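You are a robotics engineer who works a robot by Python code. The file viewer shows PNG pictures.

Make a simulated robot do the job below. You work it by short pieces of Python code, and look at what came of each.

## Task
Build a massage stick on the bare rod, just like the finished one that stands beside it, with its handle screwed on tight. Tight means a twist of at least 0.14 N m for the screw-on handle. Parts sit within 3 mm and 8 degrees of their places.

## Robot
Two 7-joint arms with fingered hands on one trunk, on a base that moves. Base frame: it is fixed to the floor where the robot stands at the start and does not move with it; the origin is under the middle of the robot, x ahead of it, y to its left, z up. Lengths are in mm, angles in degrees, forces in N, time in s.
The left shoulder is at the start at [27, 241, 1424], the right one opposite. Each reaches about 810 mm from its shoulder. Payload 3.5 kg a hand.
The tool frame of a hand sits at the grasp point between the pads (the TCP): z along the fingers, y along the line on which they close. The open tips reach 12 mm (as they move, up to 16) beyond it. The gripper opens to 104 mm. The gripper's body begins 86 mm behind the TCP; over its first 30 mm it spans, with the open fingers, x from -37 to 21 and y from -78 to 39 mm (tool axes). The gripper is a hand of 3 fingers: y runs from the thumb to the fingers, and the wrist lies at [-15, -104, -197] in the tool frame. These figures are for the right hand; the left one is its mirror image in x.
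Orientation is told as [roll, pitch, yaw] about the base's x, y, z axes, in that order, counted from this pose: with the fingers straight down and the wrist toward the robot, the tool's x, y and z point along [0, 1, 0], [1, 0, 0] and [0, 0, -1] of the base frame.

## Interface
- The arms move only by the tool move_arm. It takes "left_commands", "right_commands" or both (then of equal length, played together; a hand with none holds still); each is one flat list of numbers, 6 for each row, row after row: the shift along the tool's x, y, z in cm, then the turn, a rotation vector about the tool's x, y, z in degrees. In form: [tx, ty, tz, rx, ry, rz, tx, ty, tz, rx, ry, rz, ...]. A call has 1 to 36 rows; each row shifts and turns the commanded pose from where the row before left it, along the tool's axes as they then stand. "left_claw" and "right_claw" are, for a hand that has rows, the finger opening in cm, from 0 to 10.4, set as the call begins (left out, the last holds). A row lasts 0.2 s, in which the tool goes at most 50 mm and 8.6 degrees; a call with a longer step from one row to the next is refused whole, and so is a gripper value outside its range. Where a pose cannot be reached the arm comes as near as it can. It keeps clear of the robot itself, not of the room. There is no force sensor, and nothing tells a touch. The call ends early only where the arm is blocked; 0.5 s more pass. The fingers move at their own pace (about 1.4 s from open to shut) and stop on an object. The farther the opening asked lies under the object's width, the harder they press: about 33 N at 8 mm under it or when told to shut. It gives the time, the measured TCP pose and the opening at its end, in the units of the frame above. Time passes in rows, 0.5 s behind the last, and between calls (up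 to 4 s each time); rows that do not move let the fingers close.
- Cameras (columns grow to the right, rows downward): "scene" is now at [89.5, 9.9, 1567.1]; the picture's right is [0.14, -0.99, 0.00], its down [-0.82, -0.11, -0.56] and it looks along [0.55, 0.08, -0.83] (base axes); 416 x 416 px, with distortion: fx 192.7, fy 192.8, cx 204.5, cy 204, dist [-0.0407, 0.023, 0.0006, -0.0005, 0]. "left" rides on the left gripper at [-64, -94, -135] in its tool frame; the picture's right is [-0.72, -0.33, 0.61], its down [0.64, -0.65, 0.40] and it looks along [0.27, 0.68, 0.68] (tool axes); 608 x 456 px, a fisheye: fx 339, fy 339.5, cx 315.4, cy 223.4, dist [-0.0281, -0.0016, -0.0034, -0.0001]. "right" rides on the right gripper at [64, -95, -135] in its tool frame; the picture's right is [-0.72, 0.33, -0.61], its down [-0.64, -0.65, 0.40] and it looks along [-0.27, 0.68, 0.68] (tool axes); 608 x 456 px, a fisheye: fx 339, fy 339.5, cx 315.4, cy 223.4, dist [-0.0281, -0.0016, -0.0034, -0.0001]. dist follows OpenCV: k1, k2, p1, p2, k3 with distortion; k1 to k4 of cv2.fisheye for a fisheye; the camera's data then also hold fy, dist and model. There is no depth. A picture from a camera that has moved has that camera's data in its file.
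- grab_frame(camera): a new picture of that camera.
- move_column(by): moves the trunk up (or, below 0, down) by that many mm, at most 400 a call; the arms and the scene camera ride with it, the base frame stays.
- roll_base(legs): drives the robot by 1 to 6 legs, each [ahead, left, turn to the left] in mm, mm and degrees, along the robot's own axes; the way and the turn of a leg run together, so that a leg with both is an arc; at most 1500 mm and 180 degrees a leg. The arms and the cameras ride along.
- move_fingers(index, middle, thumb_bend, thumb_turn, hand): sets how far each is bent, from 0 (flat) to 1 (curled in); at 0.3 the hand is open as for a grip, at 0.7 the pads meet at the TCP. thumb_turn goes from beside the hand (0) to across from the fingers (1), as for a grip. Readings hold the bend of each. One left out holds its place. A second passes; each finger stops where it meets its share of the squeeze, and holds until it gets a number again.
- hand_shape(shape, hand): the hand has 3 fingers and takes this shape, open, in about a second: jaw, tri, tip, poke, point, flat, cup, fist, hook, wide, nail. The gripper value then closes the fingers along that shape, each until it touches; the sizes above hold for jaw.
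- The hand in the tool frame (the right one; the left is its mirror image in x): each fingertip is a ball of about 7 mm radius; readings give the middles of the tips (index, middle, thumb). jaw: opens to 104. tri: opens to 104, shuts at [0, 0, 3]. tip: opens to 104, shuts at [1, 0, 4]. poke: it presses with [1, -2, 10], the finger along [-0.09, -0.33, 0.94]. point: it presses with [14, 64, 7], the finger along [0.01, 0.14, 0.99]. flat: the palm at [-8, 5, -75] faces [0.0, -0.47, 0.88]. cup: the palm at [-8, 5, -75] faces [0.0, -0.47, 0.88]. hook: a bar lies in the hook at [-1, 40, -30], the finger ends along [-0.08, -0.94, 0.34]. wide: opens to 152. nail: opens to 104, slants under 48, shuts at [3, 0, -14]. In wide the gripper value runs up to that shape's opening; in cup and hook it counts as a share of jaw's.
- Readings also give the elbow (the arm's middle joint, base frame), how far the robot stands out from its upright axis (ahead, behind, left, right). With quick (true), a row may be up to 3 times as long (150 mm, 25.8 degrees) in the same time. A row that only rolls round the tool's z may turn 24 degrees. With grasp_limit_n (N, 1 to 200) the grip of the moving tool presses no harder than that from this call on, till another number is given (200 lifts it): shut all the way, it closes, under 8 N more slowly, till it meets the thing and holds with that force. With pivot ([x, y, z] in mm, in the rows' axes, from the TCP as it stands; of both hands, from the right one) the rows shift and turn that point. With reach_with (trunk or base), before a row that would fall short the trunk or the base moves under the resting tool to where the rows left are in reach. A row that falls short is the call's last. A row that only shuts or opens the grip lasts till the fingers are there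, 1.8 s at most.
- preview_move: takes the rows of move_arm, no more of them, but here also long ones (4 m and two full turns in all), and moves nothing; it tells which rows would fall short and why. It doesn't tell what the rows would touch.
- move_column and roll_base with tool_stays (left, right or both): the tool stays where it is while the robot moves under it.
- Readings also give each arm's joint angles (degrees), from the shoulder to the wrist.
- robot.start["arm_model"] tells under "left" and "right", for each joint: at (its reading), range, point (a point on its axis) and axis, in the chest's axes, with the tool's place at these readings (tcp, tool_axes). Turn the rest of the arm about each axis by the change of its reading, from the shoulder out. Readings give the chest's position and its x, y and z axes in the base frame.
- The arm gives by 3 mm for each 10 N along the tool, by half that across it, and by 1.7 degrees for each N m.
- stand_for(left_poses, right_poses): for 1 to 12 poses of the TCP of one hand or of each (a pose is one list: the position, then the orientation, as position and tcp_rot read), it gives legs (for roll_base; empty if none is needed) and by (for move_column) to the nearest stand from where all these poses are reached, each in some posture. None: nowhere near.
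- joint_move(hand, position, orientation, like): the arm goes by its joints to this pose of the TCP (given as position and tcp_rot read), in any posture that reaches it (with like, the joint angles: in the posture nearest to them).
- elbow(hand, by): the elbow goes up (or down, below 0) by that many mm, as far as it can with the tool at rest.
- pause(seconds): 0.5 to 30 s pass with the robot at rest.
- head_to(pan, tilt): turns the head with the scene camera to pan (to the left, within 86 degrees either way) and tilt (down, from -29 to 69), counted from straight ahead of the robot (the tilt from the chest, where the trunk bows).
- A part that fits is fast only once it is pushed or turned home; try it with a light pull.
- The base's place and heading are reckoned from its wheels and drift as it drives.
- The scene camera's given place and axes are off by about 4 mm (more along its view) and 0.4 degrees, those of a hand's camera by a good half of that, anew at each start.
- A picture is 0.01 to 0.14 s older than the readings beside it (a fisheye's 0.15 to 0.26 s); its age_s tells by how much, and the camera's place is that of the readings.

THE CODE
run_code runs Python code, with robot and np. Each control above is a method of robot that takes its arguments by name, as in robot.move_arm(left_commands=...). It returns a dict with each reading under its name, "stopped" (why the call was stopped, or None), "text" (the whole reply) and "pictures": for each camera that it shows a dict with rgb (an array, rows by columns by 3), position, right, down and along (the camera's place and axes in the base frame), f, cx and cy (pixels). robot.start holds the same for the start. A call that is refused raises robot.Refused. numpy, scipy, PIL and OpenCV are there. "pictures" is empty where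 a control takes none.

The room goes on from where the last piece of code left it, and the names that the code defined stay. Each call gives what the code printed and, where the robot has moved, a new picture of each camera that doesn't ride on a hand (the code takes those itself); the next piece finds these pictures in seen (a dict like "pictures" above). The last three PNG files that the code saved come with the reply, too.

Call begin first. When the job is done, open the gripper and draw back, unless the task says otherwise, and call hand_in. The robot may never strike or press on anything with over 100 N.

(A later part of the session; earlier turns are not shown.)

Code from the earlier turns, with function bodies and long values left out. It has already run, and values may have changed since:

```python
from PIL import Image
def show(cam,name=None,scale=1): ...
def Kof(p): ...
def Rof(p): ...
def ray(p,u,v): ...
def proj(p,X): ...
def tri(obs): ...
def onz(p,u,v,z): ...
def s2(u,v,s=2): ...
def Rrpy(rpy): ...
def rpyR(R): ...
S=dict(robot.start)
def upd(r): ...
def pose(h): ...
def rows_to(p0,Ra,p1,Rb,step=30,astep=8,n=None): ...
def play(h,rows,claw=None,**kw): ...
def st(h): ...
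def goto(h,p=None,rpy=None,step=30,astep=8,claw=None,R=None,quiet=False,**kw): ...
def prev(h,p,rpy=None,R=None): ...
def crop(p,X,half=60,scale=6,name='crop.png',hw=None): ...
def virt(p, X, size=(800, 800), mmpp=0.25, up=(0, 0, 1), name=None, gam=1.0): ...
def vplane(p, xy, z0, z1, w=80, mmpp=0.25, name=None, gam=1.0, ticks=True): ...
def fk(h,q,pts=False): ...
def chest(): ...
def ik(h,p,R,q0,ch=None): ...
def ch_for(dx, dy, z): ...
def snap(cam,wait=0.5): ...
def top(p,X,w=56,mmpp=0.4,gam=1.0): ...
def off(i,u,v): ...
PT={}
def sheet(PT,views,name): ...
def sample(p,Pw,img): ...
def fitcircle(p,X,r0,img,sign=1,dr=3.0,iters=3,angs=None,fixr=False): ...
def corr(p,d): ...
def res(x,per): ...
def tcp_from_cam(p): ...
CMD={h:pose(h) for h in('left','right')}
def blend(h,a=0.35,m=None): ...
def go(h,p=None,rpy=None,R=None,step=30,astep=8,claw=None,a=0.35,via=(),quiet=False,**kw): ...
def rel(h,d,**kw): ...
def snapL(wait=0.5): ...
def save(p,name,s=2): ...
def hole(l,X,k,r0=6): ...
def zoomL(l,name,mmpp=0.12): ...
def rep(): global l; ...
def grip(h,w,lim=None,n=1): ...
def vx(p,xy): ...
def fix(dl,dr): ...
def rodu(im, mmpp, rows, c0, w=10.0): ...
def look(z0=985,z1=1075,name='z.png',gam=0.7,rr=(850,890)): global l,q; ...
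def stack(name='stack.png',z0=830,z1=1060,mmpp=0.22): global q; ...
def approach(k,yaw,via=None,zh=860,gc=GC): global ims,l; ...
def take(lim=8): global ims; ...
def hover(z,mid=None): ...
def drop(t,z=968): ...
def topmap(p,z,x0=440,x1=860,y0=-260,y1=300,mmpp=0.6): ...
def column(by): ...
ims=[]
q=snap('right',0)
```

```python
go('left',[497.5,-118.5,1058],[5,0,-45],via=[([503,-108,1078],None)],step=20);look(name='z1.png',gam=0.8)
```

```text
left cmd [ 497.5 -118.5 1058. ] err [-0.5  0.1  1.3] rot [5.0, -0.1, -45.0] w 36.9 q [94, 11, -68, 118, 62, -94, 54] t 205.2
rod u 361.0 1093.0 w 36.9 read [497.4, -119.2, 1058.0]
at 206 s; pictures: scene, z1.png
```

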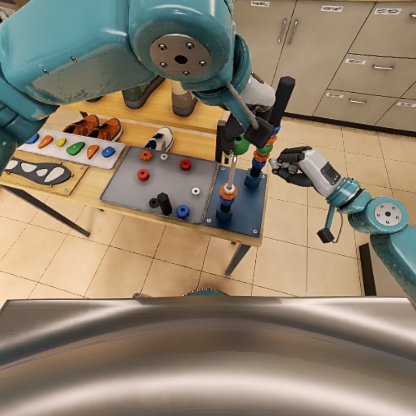

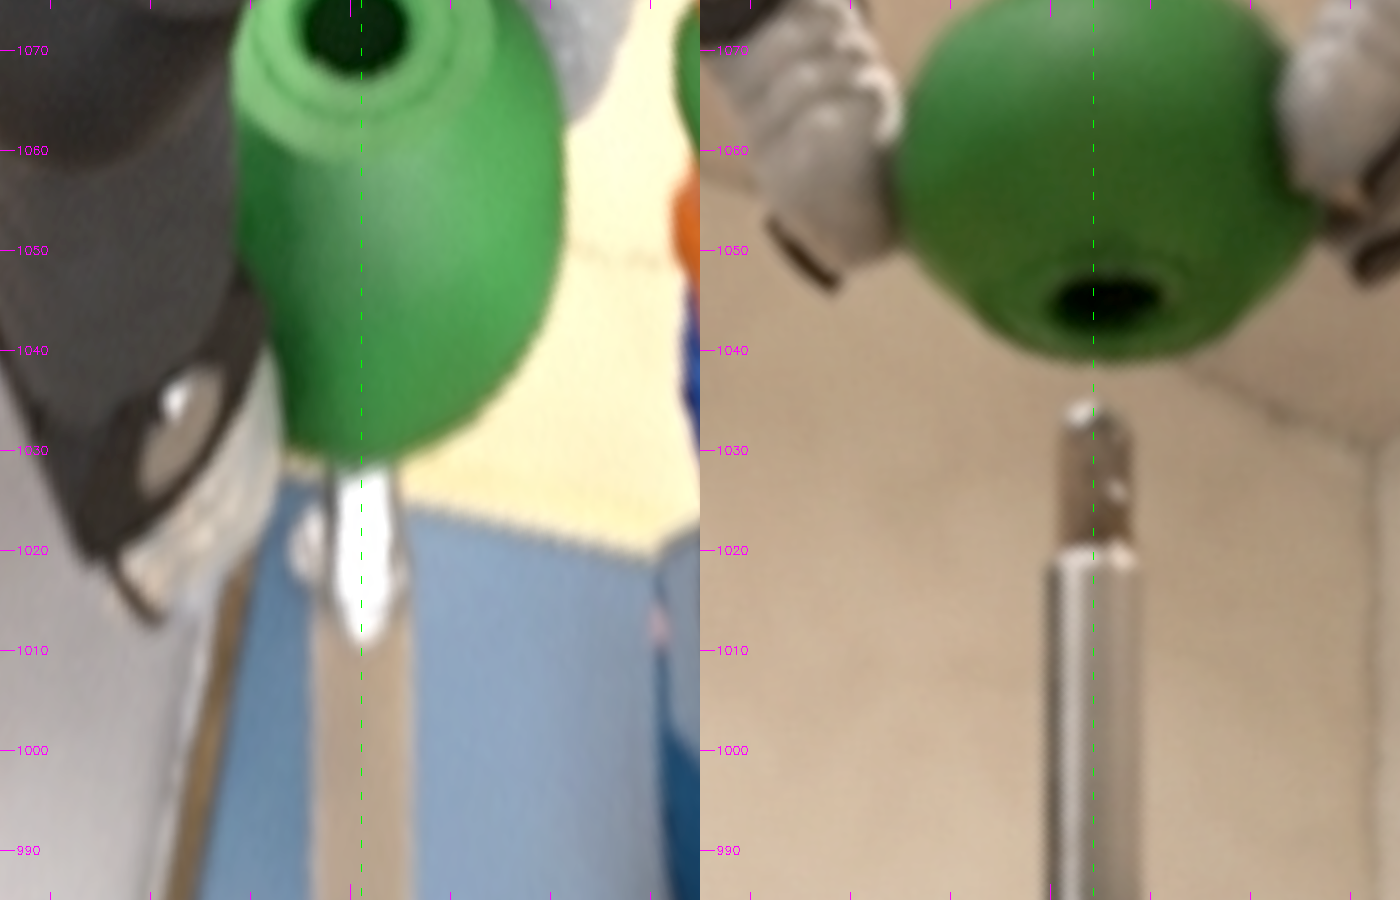

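```python
rel('left',fix(-0.6,1.3)+[0,0,-9]);look(name='z1.png',gam=0.8)
```

```text
left cmd [ 495.5 -118.9 1049.5] err [ 0.4 -0.2  0.1] rot [4.9, 0.0, -45.0] w 37.1 q [93, 11, -69, 119, 60, -94, 54] t 206.2
rod u 355.0 1094.0 w 37.1 read [495.9, -119.2, 1049.9]
at 207 s; pictures: scene, z1.png
```

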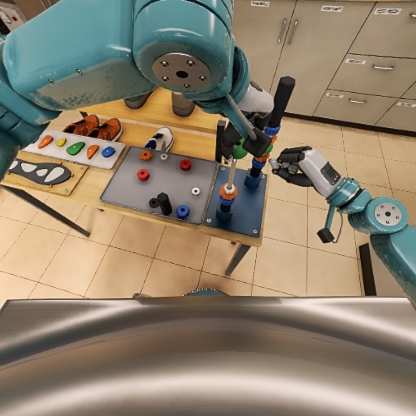

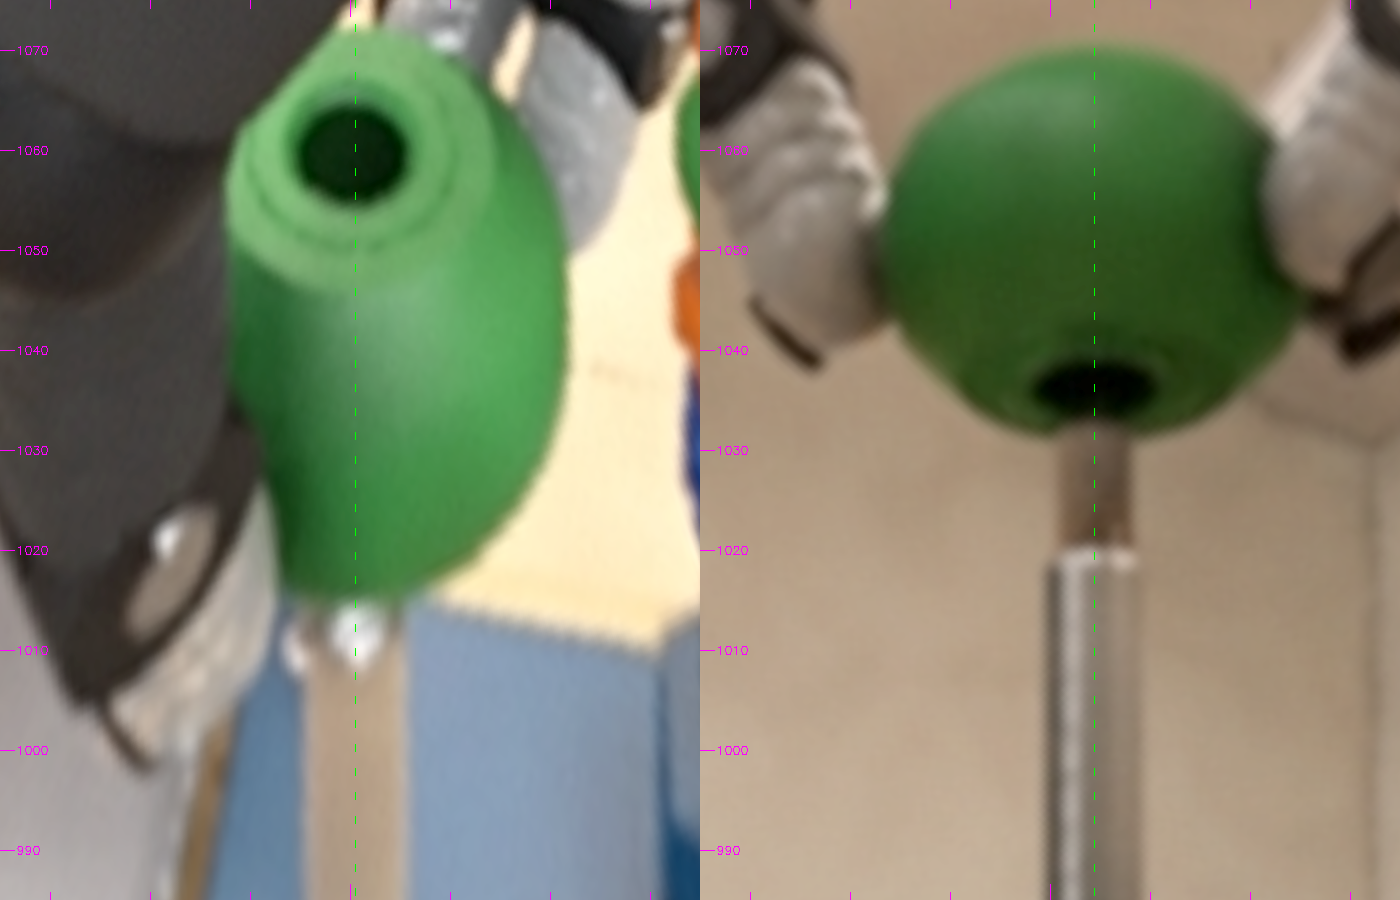

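```python
rel('left',fix(-0.2,0)+[0,0,-8],step=3,quiet=True)
rel('left',[0,0,-28],step=3);look(z0=960,z1=1050,name='z1.png',gam=0.9)
```

```text
left cmd [ 495.4 -119.1 1013.5] err [-0.7  0.3 -0.5] rot [4.9, -0.1, -45.0] w 36.7 q [89, 12, -73, 121, 55, -92, 55] t 210.0
rod u 347.0 1092.0 w 37.1 read [494.7, -118.9, 1013.1]
at 211 s; pictures: scene, z1.png
```

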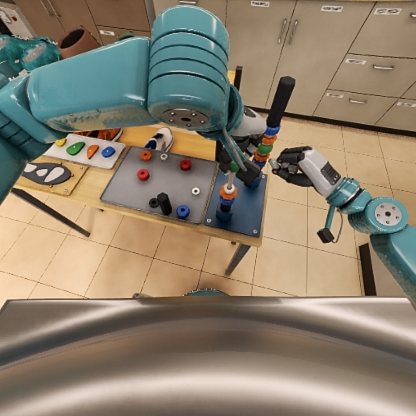

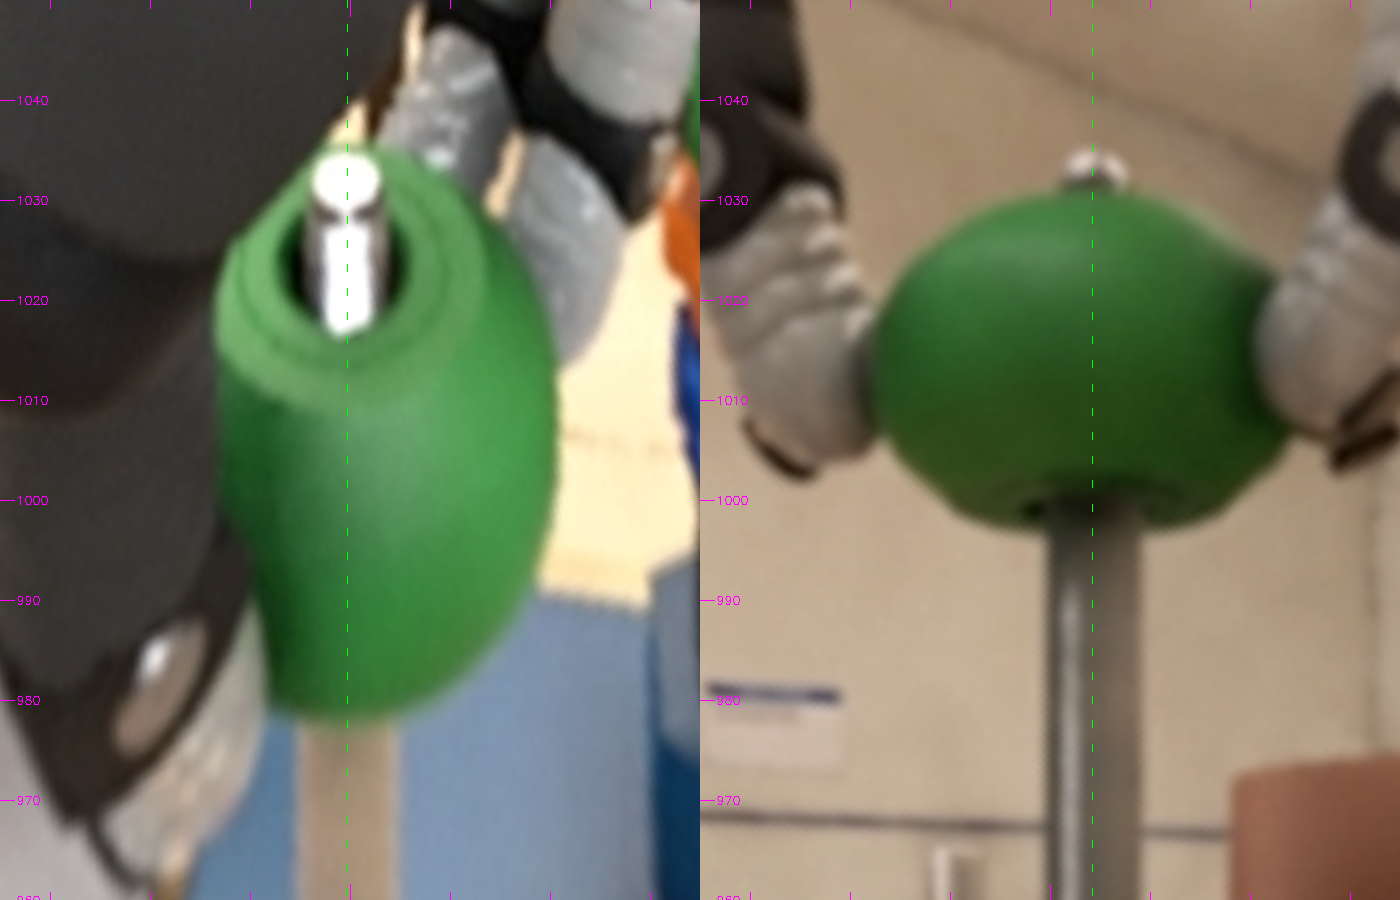

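```python
drop('g',969)
approach('w1',-42,via=[([585,-20,1075],[0,0,-42])],zh=880)
```

```text
left cmd [ 495.4 -119.1  969. ] err [ 0.1 -1.   1.1] rot [4.9, 0.0, -45.0] w 37.1 q [85, 13, -78, 122, 48, -88, 55] t 212.4
left cmd [ 495.4 -119.1 1075. ] err [ 0.8 -0.7  0.8] rot [4.9, -0.1, -45.0] w 52.0 q [98, 11, -69, 118, 65, -93, 55] t 216.0
left cmd [579.8 -29.9 880. ] err [-0.3  0.2 -0.7] rot [0.1, 0.1, -42.0] w 40.1 q [72, 31, -76, 112, 46, -67, 37] t 219.4
left cmd [579.8 -29.9 793. ] err [-1.6 -0.7 -0.3] rot [-0.3, -0.2, -42.3] w 40.1 q [62, 30, -80, 104, 38, -57, 35] t 221.1
hole [583.7 -28.6 773. ] 5.6 0.08 in tool [ 4.3  1.6 20. ]
left cmd [581.1 -29.4 776.3] err [ 0.6  0.1 -0.2] rot [-0.3, 0.0, -42.2] w 40.1 q [62, 30, -82, 101, 37, -54, 36] t 223.5
cmd [581.1 -29.4 776.3] read [581.7, -29.4, 776.1] cam [579.2 -29.  775.4] [[-6.2, 26.8, 5.0], [10.7, 26.3, 4.1], [0.2, -28.3, 3.1]] [0.55, 0.55, 0.54, 1.0] 40.1
at 224 s; pictures: scene, stack.png, z.png
```

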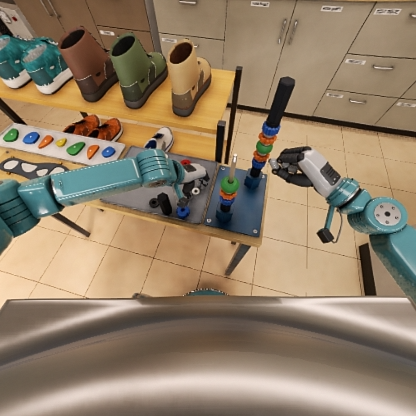

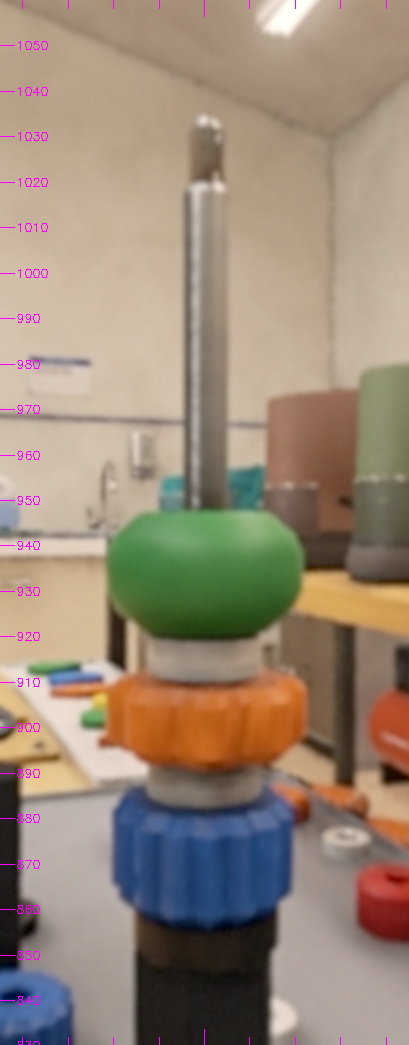

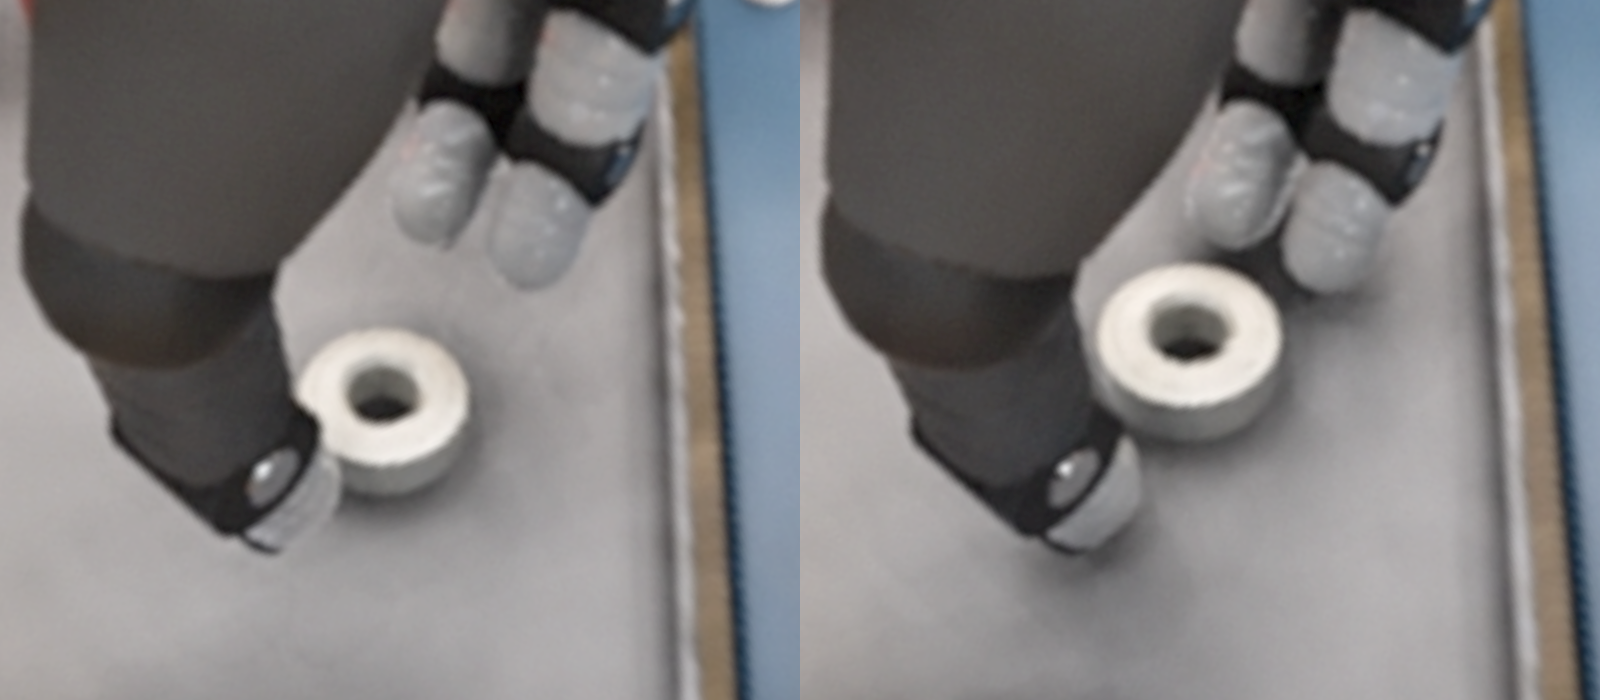

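```python
take(8)
assert 14<S['left_width']<24
HOV=np.array([497.8,-118.2])
hover(1051,mid=[580,-25,1075]);look(name='z1.png',gam=1.0)
```

```text
cmd [581.1 -29.4 776.3] read [581.7, -29.4, 776.3] cam [579.1 -29.  775.7] [[-6.9, 16.1, 4.0], [10.6, 14.7, 4.6], [0.2, -17.7, 3.2]] [0.64, 0.64, 0.63, 1.0] 17.0
left cmd [581.1 -29.4 816.3] err [-1.2  0.3  0.4] rot [-0.3, 0.0, -42.2] w 17.8 q [66, 31, -79, 106, 40, -59, 36] t 227.9
cmd [581.1 -29.4 816.3] read [580.0, -29.2, 816.6] cam [581.4 -31.  817.1] [[-6.1, 15.2, 4.1], [10.6, 14.7, 4.6], [0.2, -17.7, 3.2]] [0.64, 0.64, 0.62, 1.0] 17.8
left cmd [ 497.8 -118.2 1051. ] err [ 0.4  1.6 -0.1] rot [0.0, 0.2, -44.9] w 18.4 q [94, 14, -70, 118, 64, -89, 55] t 232.5
rod u 346.0 1093.0 w 18.4 read [498.4, -116.3, 1051.1]
at 233 s; pictures: scene, z.png, z1.png
```

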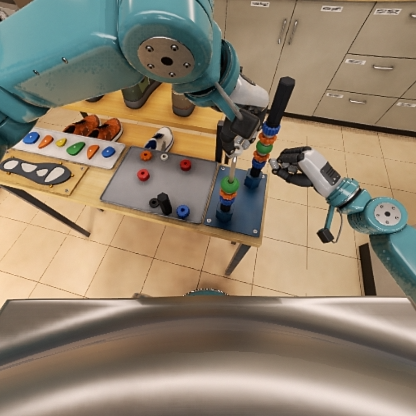

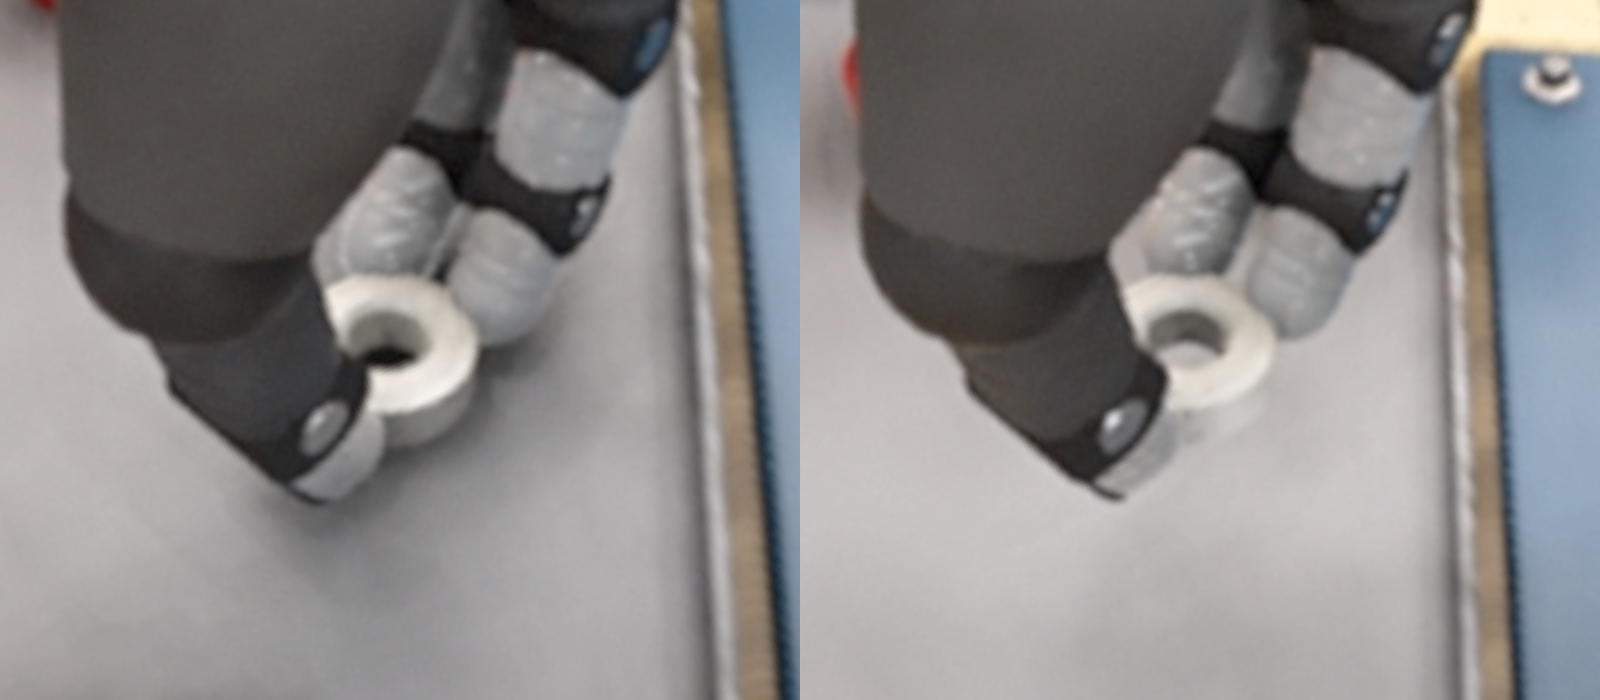

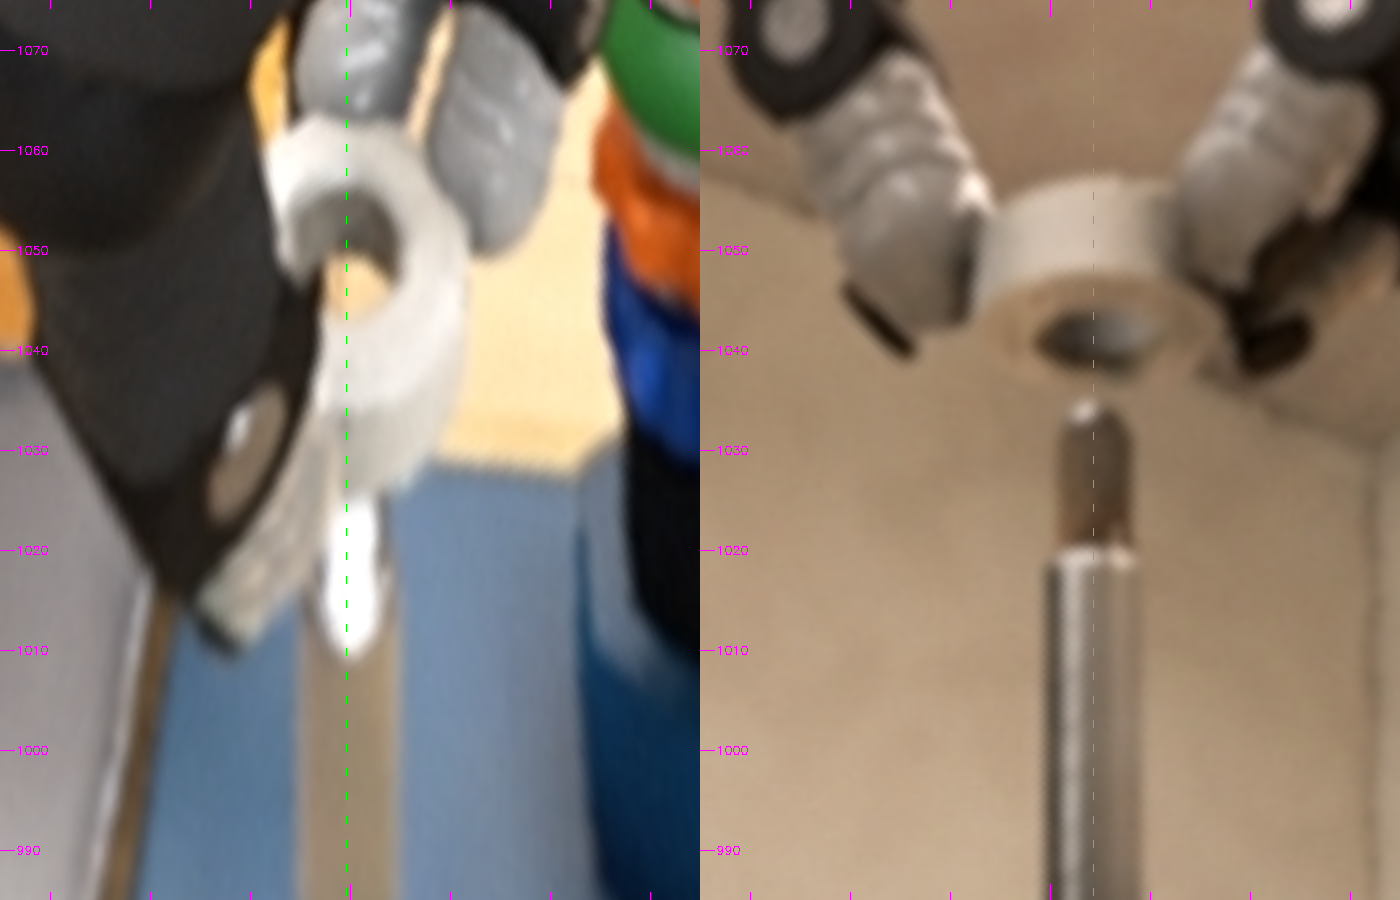

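```python
rel('left',fix(-0.3,0.2)+[0,0,-10],step=3,quiet=True);look(name='z.png',gam=1.0)
```

```text
rod u 342.0 1093.0 w 18.4 read [497.7, -118.3, 1041.1]
at 235 s; pictures: scene, z.png
```

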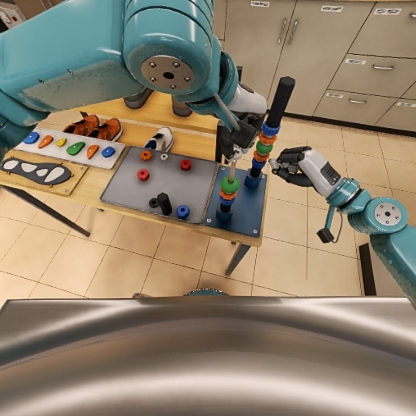

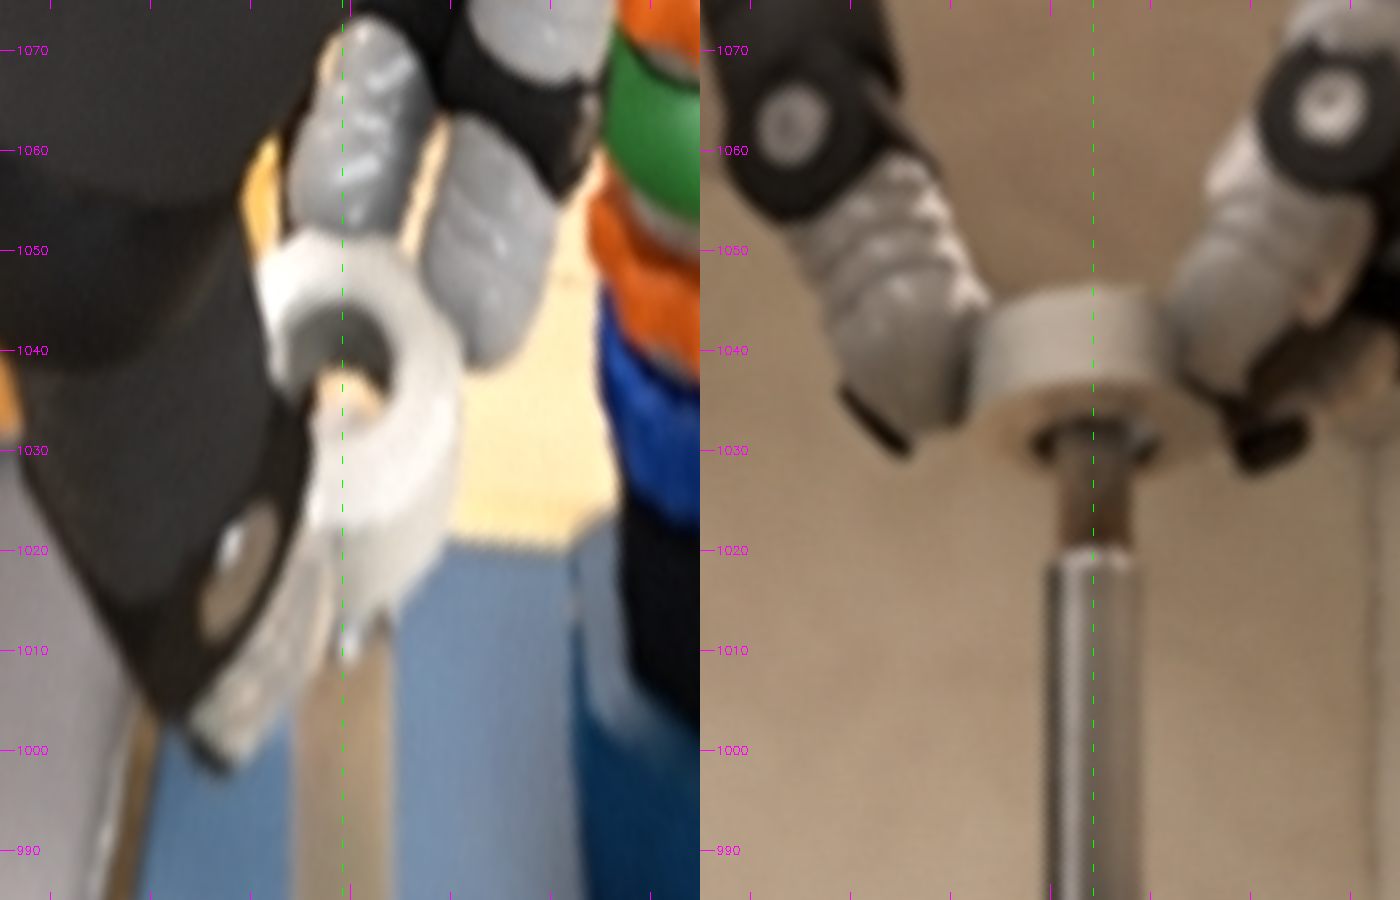

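```python
rel('left',fix(-0.4,0)+[0,0,-4],step=3,quiet=True)
rel('left',[0,0,-18],step=3);look(z0=960,z1=1050,name='z1.png',gam=1.0)
```

```text
left cmd [ 497.3 -118.2 1019. ] err [ 1.9 -0.7  0.1] rot [0.0, 0.1, -44.9] w 19.1 q [91, 15, -73, 120, 60, -86, 55] t 236.8
rod u 359.0 1093.0 w 19.0 read [499.2, -118.8, 1019.2]
at 237 s; pictures: scene, z1.png
```

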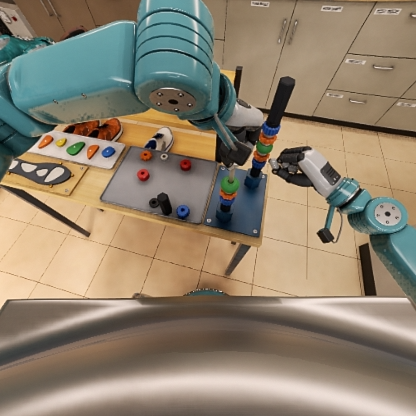

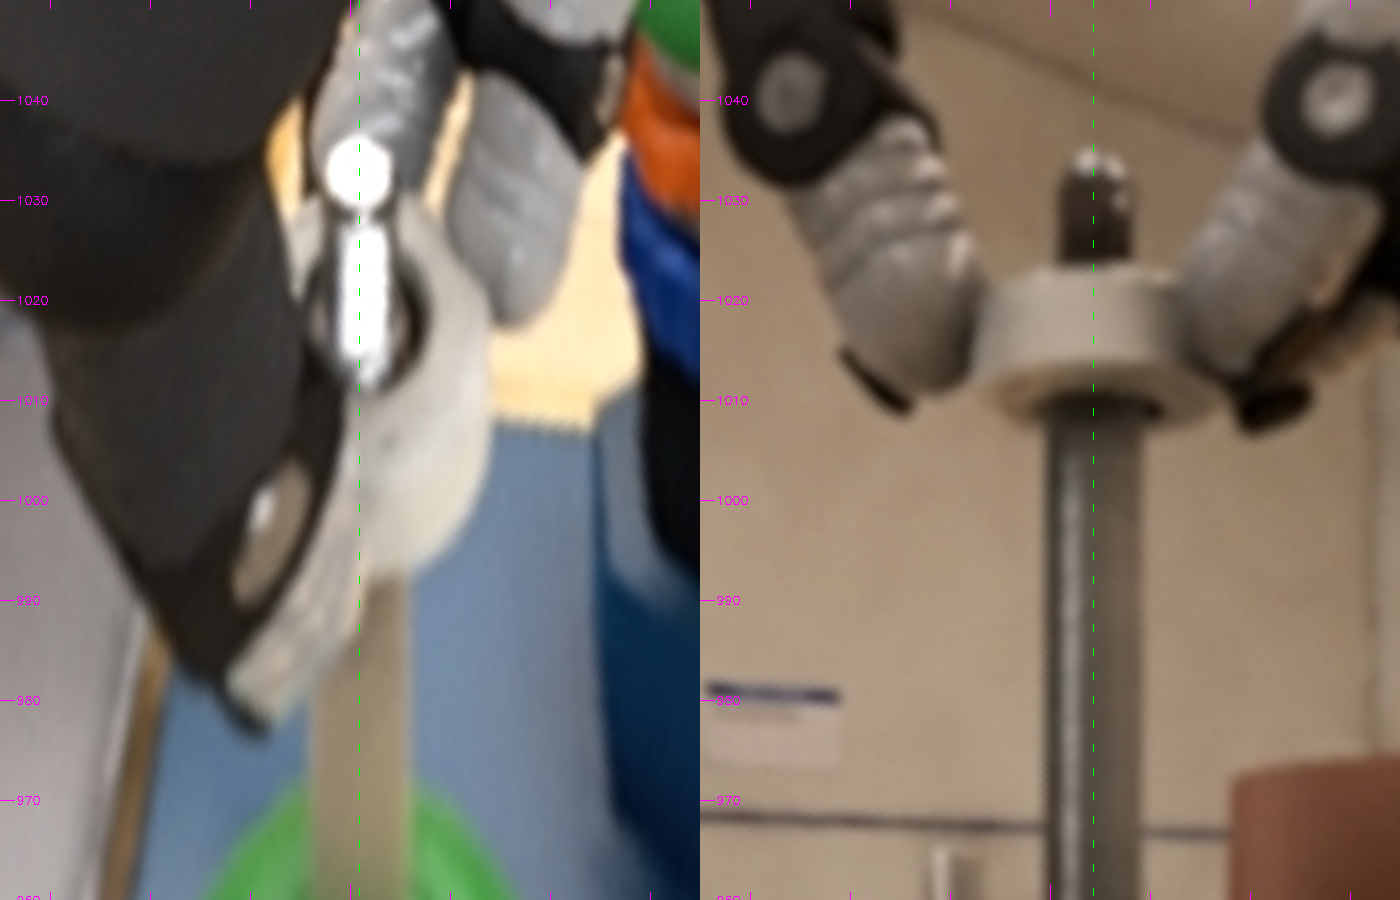

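```python
rel('left',fix(0.3,0.3),quiet=True)
drop('w')
go('left',[640,120,930],[6,0,-70],via=[([590,10,1075],None)])
for k,rpy in(('or2',[6,0,-75]),('or2',[8,0,-78]),('w4',[12,0,-88]),('w4',[10,0,-85])):
    qq,e=ik('left',np.r_[PT[k][:2],777],Rrpy(rpy),S['left_joint angles']);print(k,qq.round(),round(e,1));prev('left',np.r_[PT[k][:2],777],rpy)
l=snapL();save(l,'left.png')
```

```text
left cmd [ 497.2 -117.9  968. ] err [ 0.8 -0.2  0.9] rot [0.0, 0.1, -44.9] w 17.7 q [85, 16, -78, 121, 52, -82, 56] t 239.8
left cmd [ 497.2 -117.9 1075. ] err [0.1 0.4 0.4] rot [-0.1, 0.2, -44.9] w 36.3 q [97, 13, -67, 117, 67, -90, 54] t 243.3
left cmd [640. 120. 930.] err [ 0.2 -0.1 -1.6] rot [6.1, -0.1, -70.0] w 36.3 q [73, 48, -62, 97, 86, -64, -30] t 247.1
or2 [ 70.  21. -58.  34.  94. -62. -82.] 0.0
every row is in reach
left fingertips at the last pose, as now bent (base frame): [[738.0, 130.0, 773.0], [755.0, 133.0, 775.0], [730.0, 182.0, 775.0]]
or2 [ 69.  22. -58.  35.  95. -62. -85.] 0.0
every row is in reach
left fingertips at the last pose, as now bent (base frame): [[737.0, 130.0, 773.0], [754.0, 132.0, 775.0], [732.0, 182.0, 775.0]]
w4 [ 69.  18. -60.  40.  93. -61. -87.] 0.0
every row is in reach
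left fingertips at the last pose, as now bent (base frame): [[728.0, 63.0, 773.0], [744.0, 63.0, 776.0], [732.0, 115.0, 775.0]]
w4 [ 69.  17. -60.  39.  93. -61. -84.] 0.0
every row is in reach
left fingertips at the last pose, as now bent (base frame): [[729.0, 63.0, 773.0], [746.0, 64.0, 776.0], [730.0, 115.0, 775.0]]
at 248 s; pictures: scene, stack.png, left.png
```

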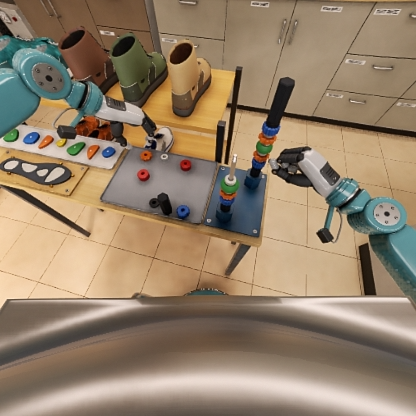

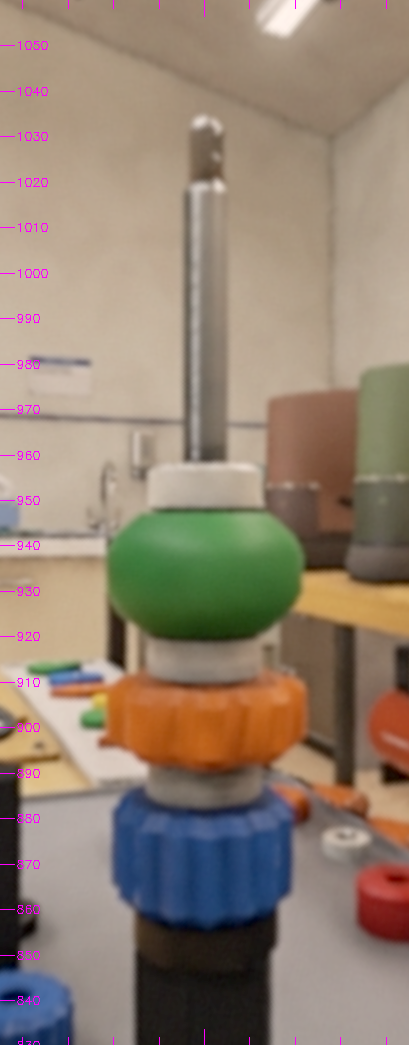

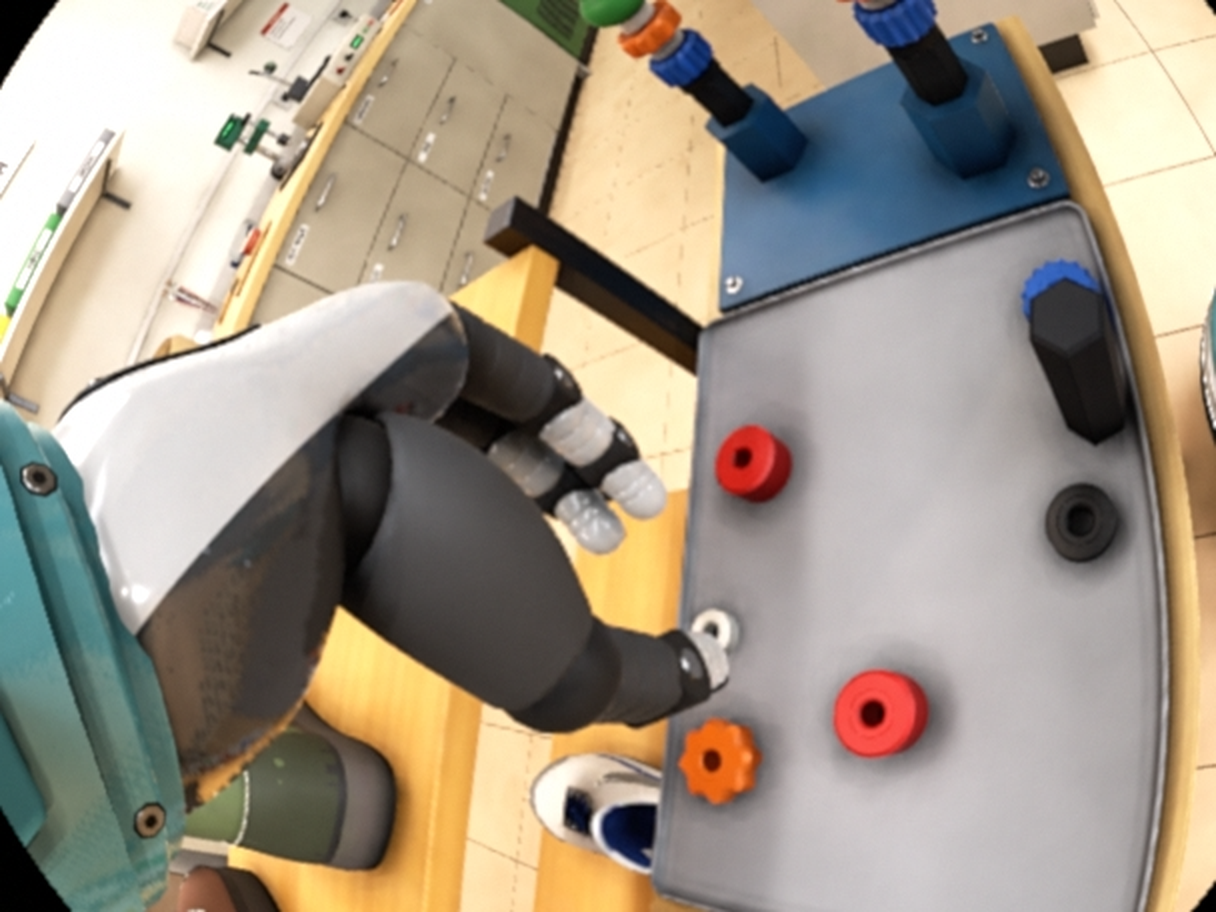

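```python
rp=[7,0,-85];R=Rrpy(rp)
go('left',[700,160,930],rp,claw=5.6)
go('left',[705,158,810],rp,step=15)
XO=np.r_[PT['or2'][:2],773.5];PG=XO-R@[2,0.5,3.5];print(PG)
go('left',PG+[0,0,24],rp,step=8)
l=snapL();q=snap('right',0);sc=snap('scene',0)
c,r,e=hole(l,np.r_[XO[:2],779.5],'o',5.7);tt,Rt=tcp_from_cam(l['raw']);print(c,r,e,tt,'tool',Rt.T@(c-[0,0,6]-tt))
save(l,'left.png');virt(sc,[740,160,850],size=(800,800),mmpp=0.4,name='z1.png')
```

```text
left cmd [700. 160. 930.] err [-0.1  0.1 -0.6] rot [6.9, -0.4, -85.1] w 54.0 q [78, 38, -60, 66, 99, -76, -67] t 248.6
left cmd [705. 158. 810.] err [0.9 1.  0.2] rot [7.0, 0.3, -85.2] w 54.0 q [69, 31, -62, 53, 98, -67, -80] t 250.5
[735.57258746 155.6917377  776.73017284]
left cmd [735.6 155.7 800.7] err [-0.5 -1.6  1.2] rot [7.0, 0.2, -85.2] w 54.0 q [74, 21, -60, 30, 98, -70, -91] t 251.8
[737.04345119 154.74144063 779.5       ] 5.615844181235337 0.10011848016441932 [734.47267581 155.19323911 801.59165692] tool [-0.85891676  0.80987043 28.18708848]
at 252 s; pictures: scene, left.png, z1.png
```

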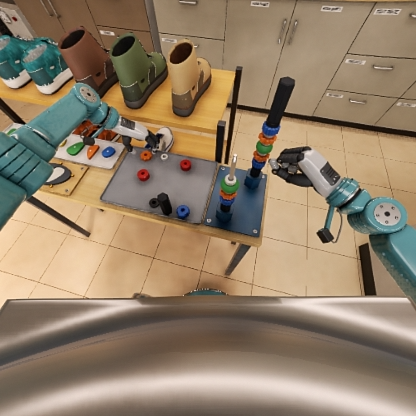

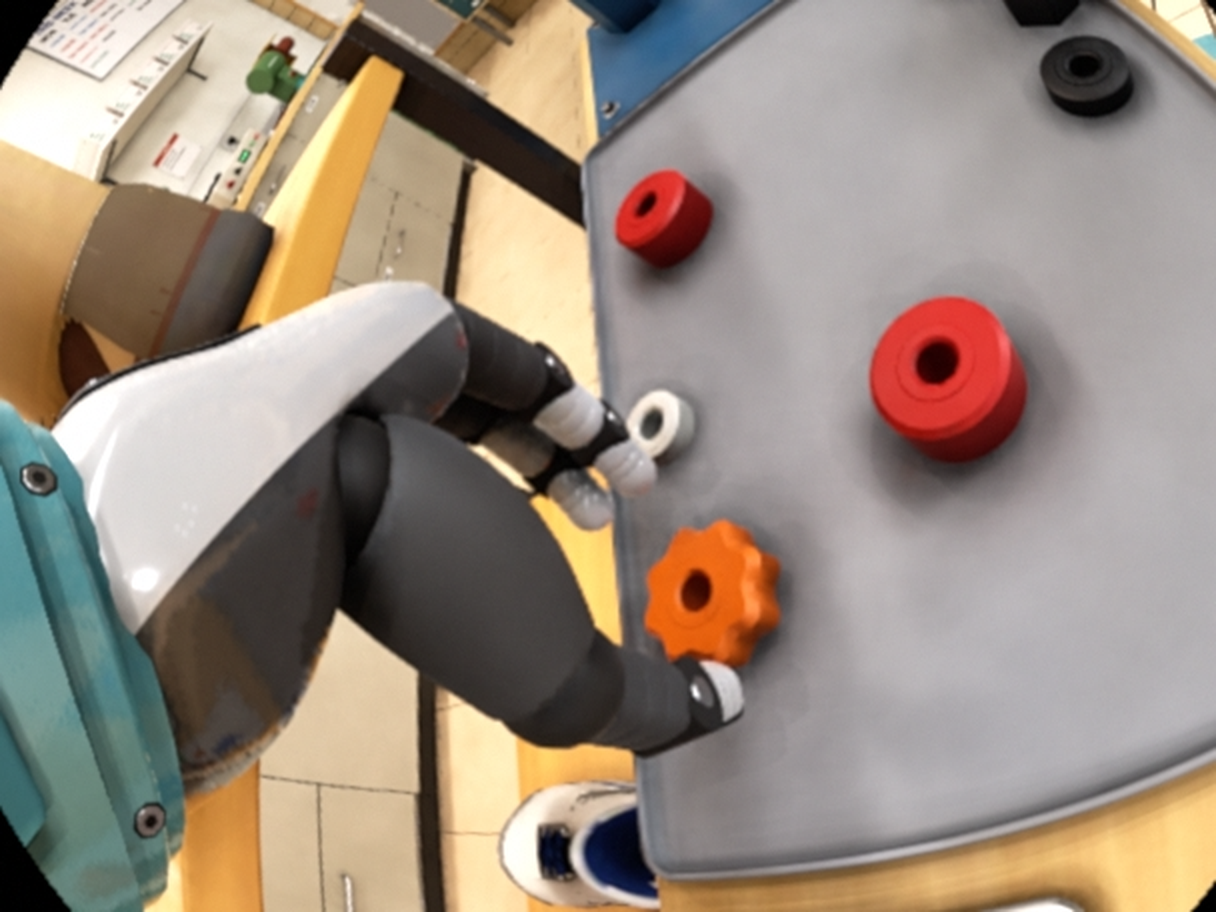

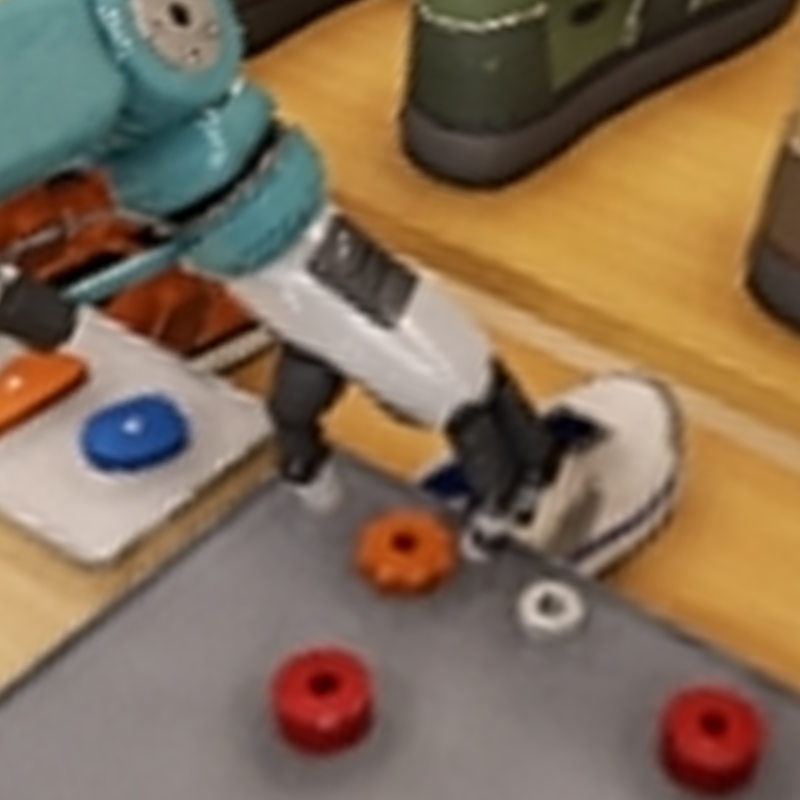

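```python
prev('left',[735,155.2,777.5],rp)
rel('left',[-0.3,0,777.2-CMD['left'][0][2]],step=4);ims=[];rep()
Image.fromarray(np.hstack(ims)).save('z.png')
```

```text
every row is in reach
left fingertips at the last pose, as now bent (base frame): [[733.0, 120.0, 773.0], [750.0, 121.0, 775.0], [733.0, 191.0, 775.0]]
left cmd [735.1 155.1 777.2] err [-0.3 -0.1 -0.1] rot [7.1, 0.2, -85.2] w 54.0 q [74, 15, -59, 18, 99, -69, -100] t 253.8
cmd [735.1 155.1 777.2] read [734.8, 155.1, 777.1] cam [733.6 155.6 777.4] [[-5.9, 34.6, 4.5], [11.2, 34.8, 3.9], [0.4, -36.7, 3.2]] [0.49, 0.48, 0.5, 1.0] 54.0
at 254 s; pictures: scene, z.png
```

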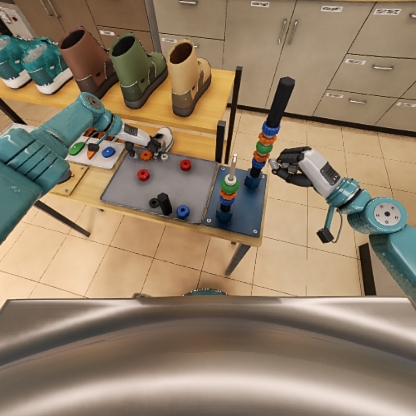

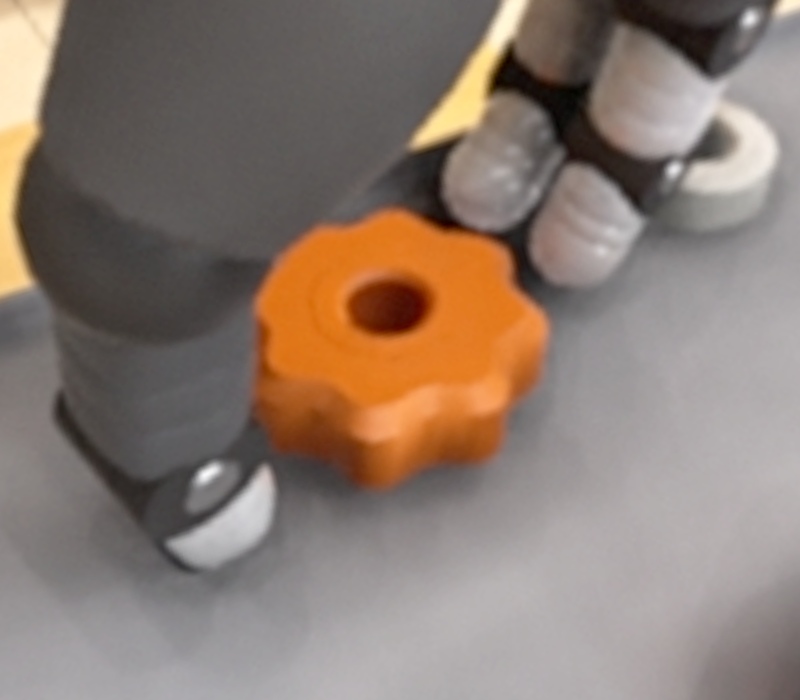

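```python
ims=[];grip('left',0,10);rep();rel('left',[-6,1,30],step=8);rep();Image.fromarray(np.hstack(ims)).save('z.png')
assert S['left_width']>28
go('left',[600,20,1078],[7,0,-45],via=[([695,160,840],None),([650,110,950],[7,0,-65])],step=25)
go('left',[496.0,-118.5,1054],[7,0,-45],via=[([503,-108,1078],None)],step=20);look(name='z1.png',gam=0.9)
```

```text
cmd [735.1 155.1 777.2] read [734.7, 155.2, 777.4] cam [733.4 155.7 777.6] [[-6.0, 24.2, 3.4], [11.2, 24.1, 3.6], [-0.2, -25.8, 3.3]] [0.57, 0.57, 0.56, 1.0] 34.9
left cmd [729.1 156.1 807.2] err [-0.   1.4 -1.2] rot [6.9, 0.0, -85.0] w 34.9 q [72, 24, -59, 37, 97, -70, -88] t 257.3
cmd [729.1 156.1 807.2] read [729.2, 157.3, 806.1] cam [729.3 156.6 807.5] [[-6.0, 24.2, 3.4], [11.2, 24.1, 3.6], [-0.2, -25.8, 3.3]] [0.57, 0.57, 0.56, 1.0] 34.9
left cmd [ 600.   20. 1078.] err [0.9 0.4 1.1] rot [7.2, 0.1, -44.6] w 33.8 q [94, 34, -62, 112, 71, -86, 26] t 261.2
left cmd [ 496.  -118.5 1054. ] err [ 1.4 -0.2 -0.1] rot [6.8, -0.2, -45.0] w 33.8 q [97, 11, -72, 119, 62, -93, 55] t 263.9
rod u 359.0 1094.0 w 33.8 read [497.7, -118.6, 1053.7]
at 264 s; pictures: scene, z.png, z1.png
```

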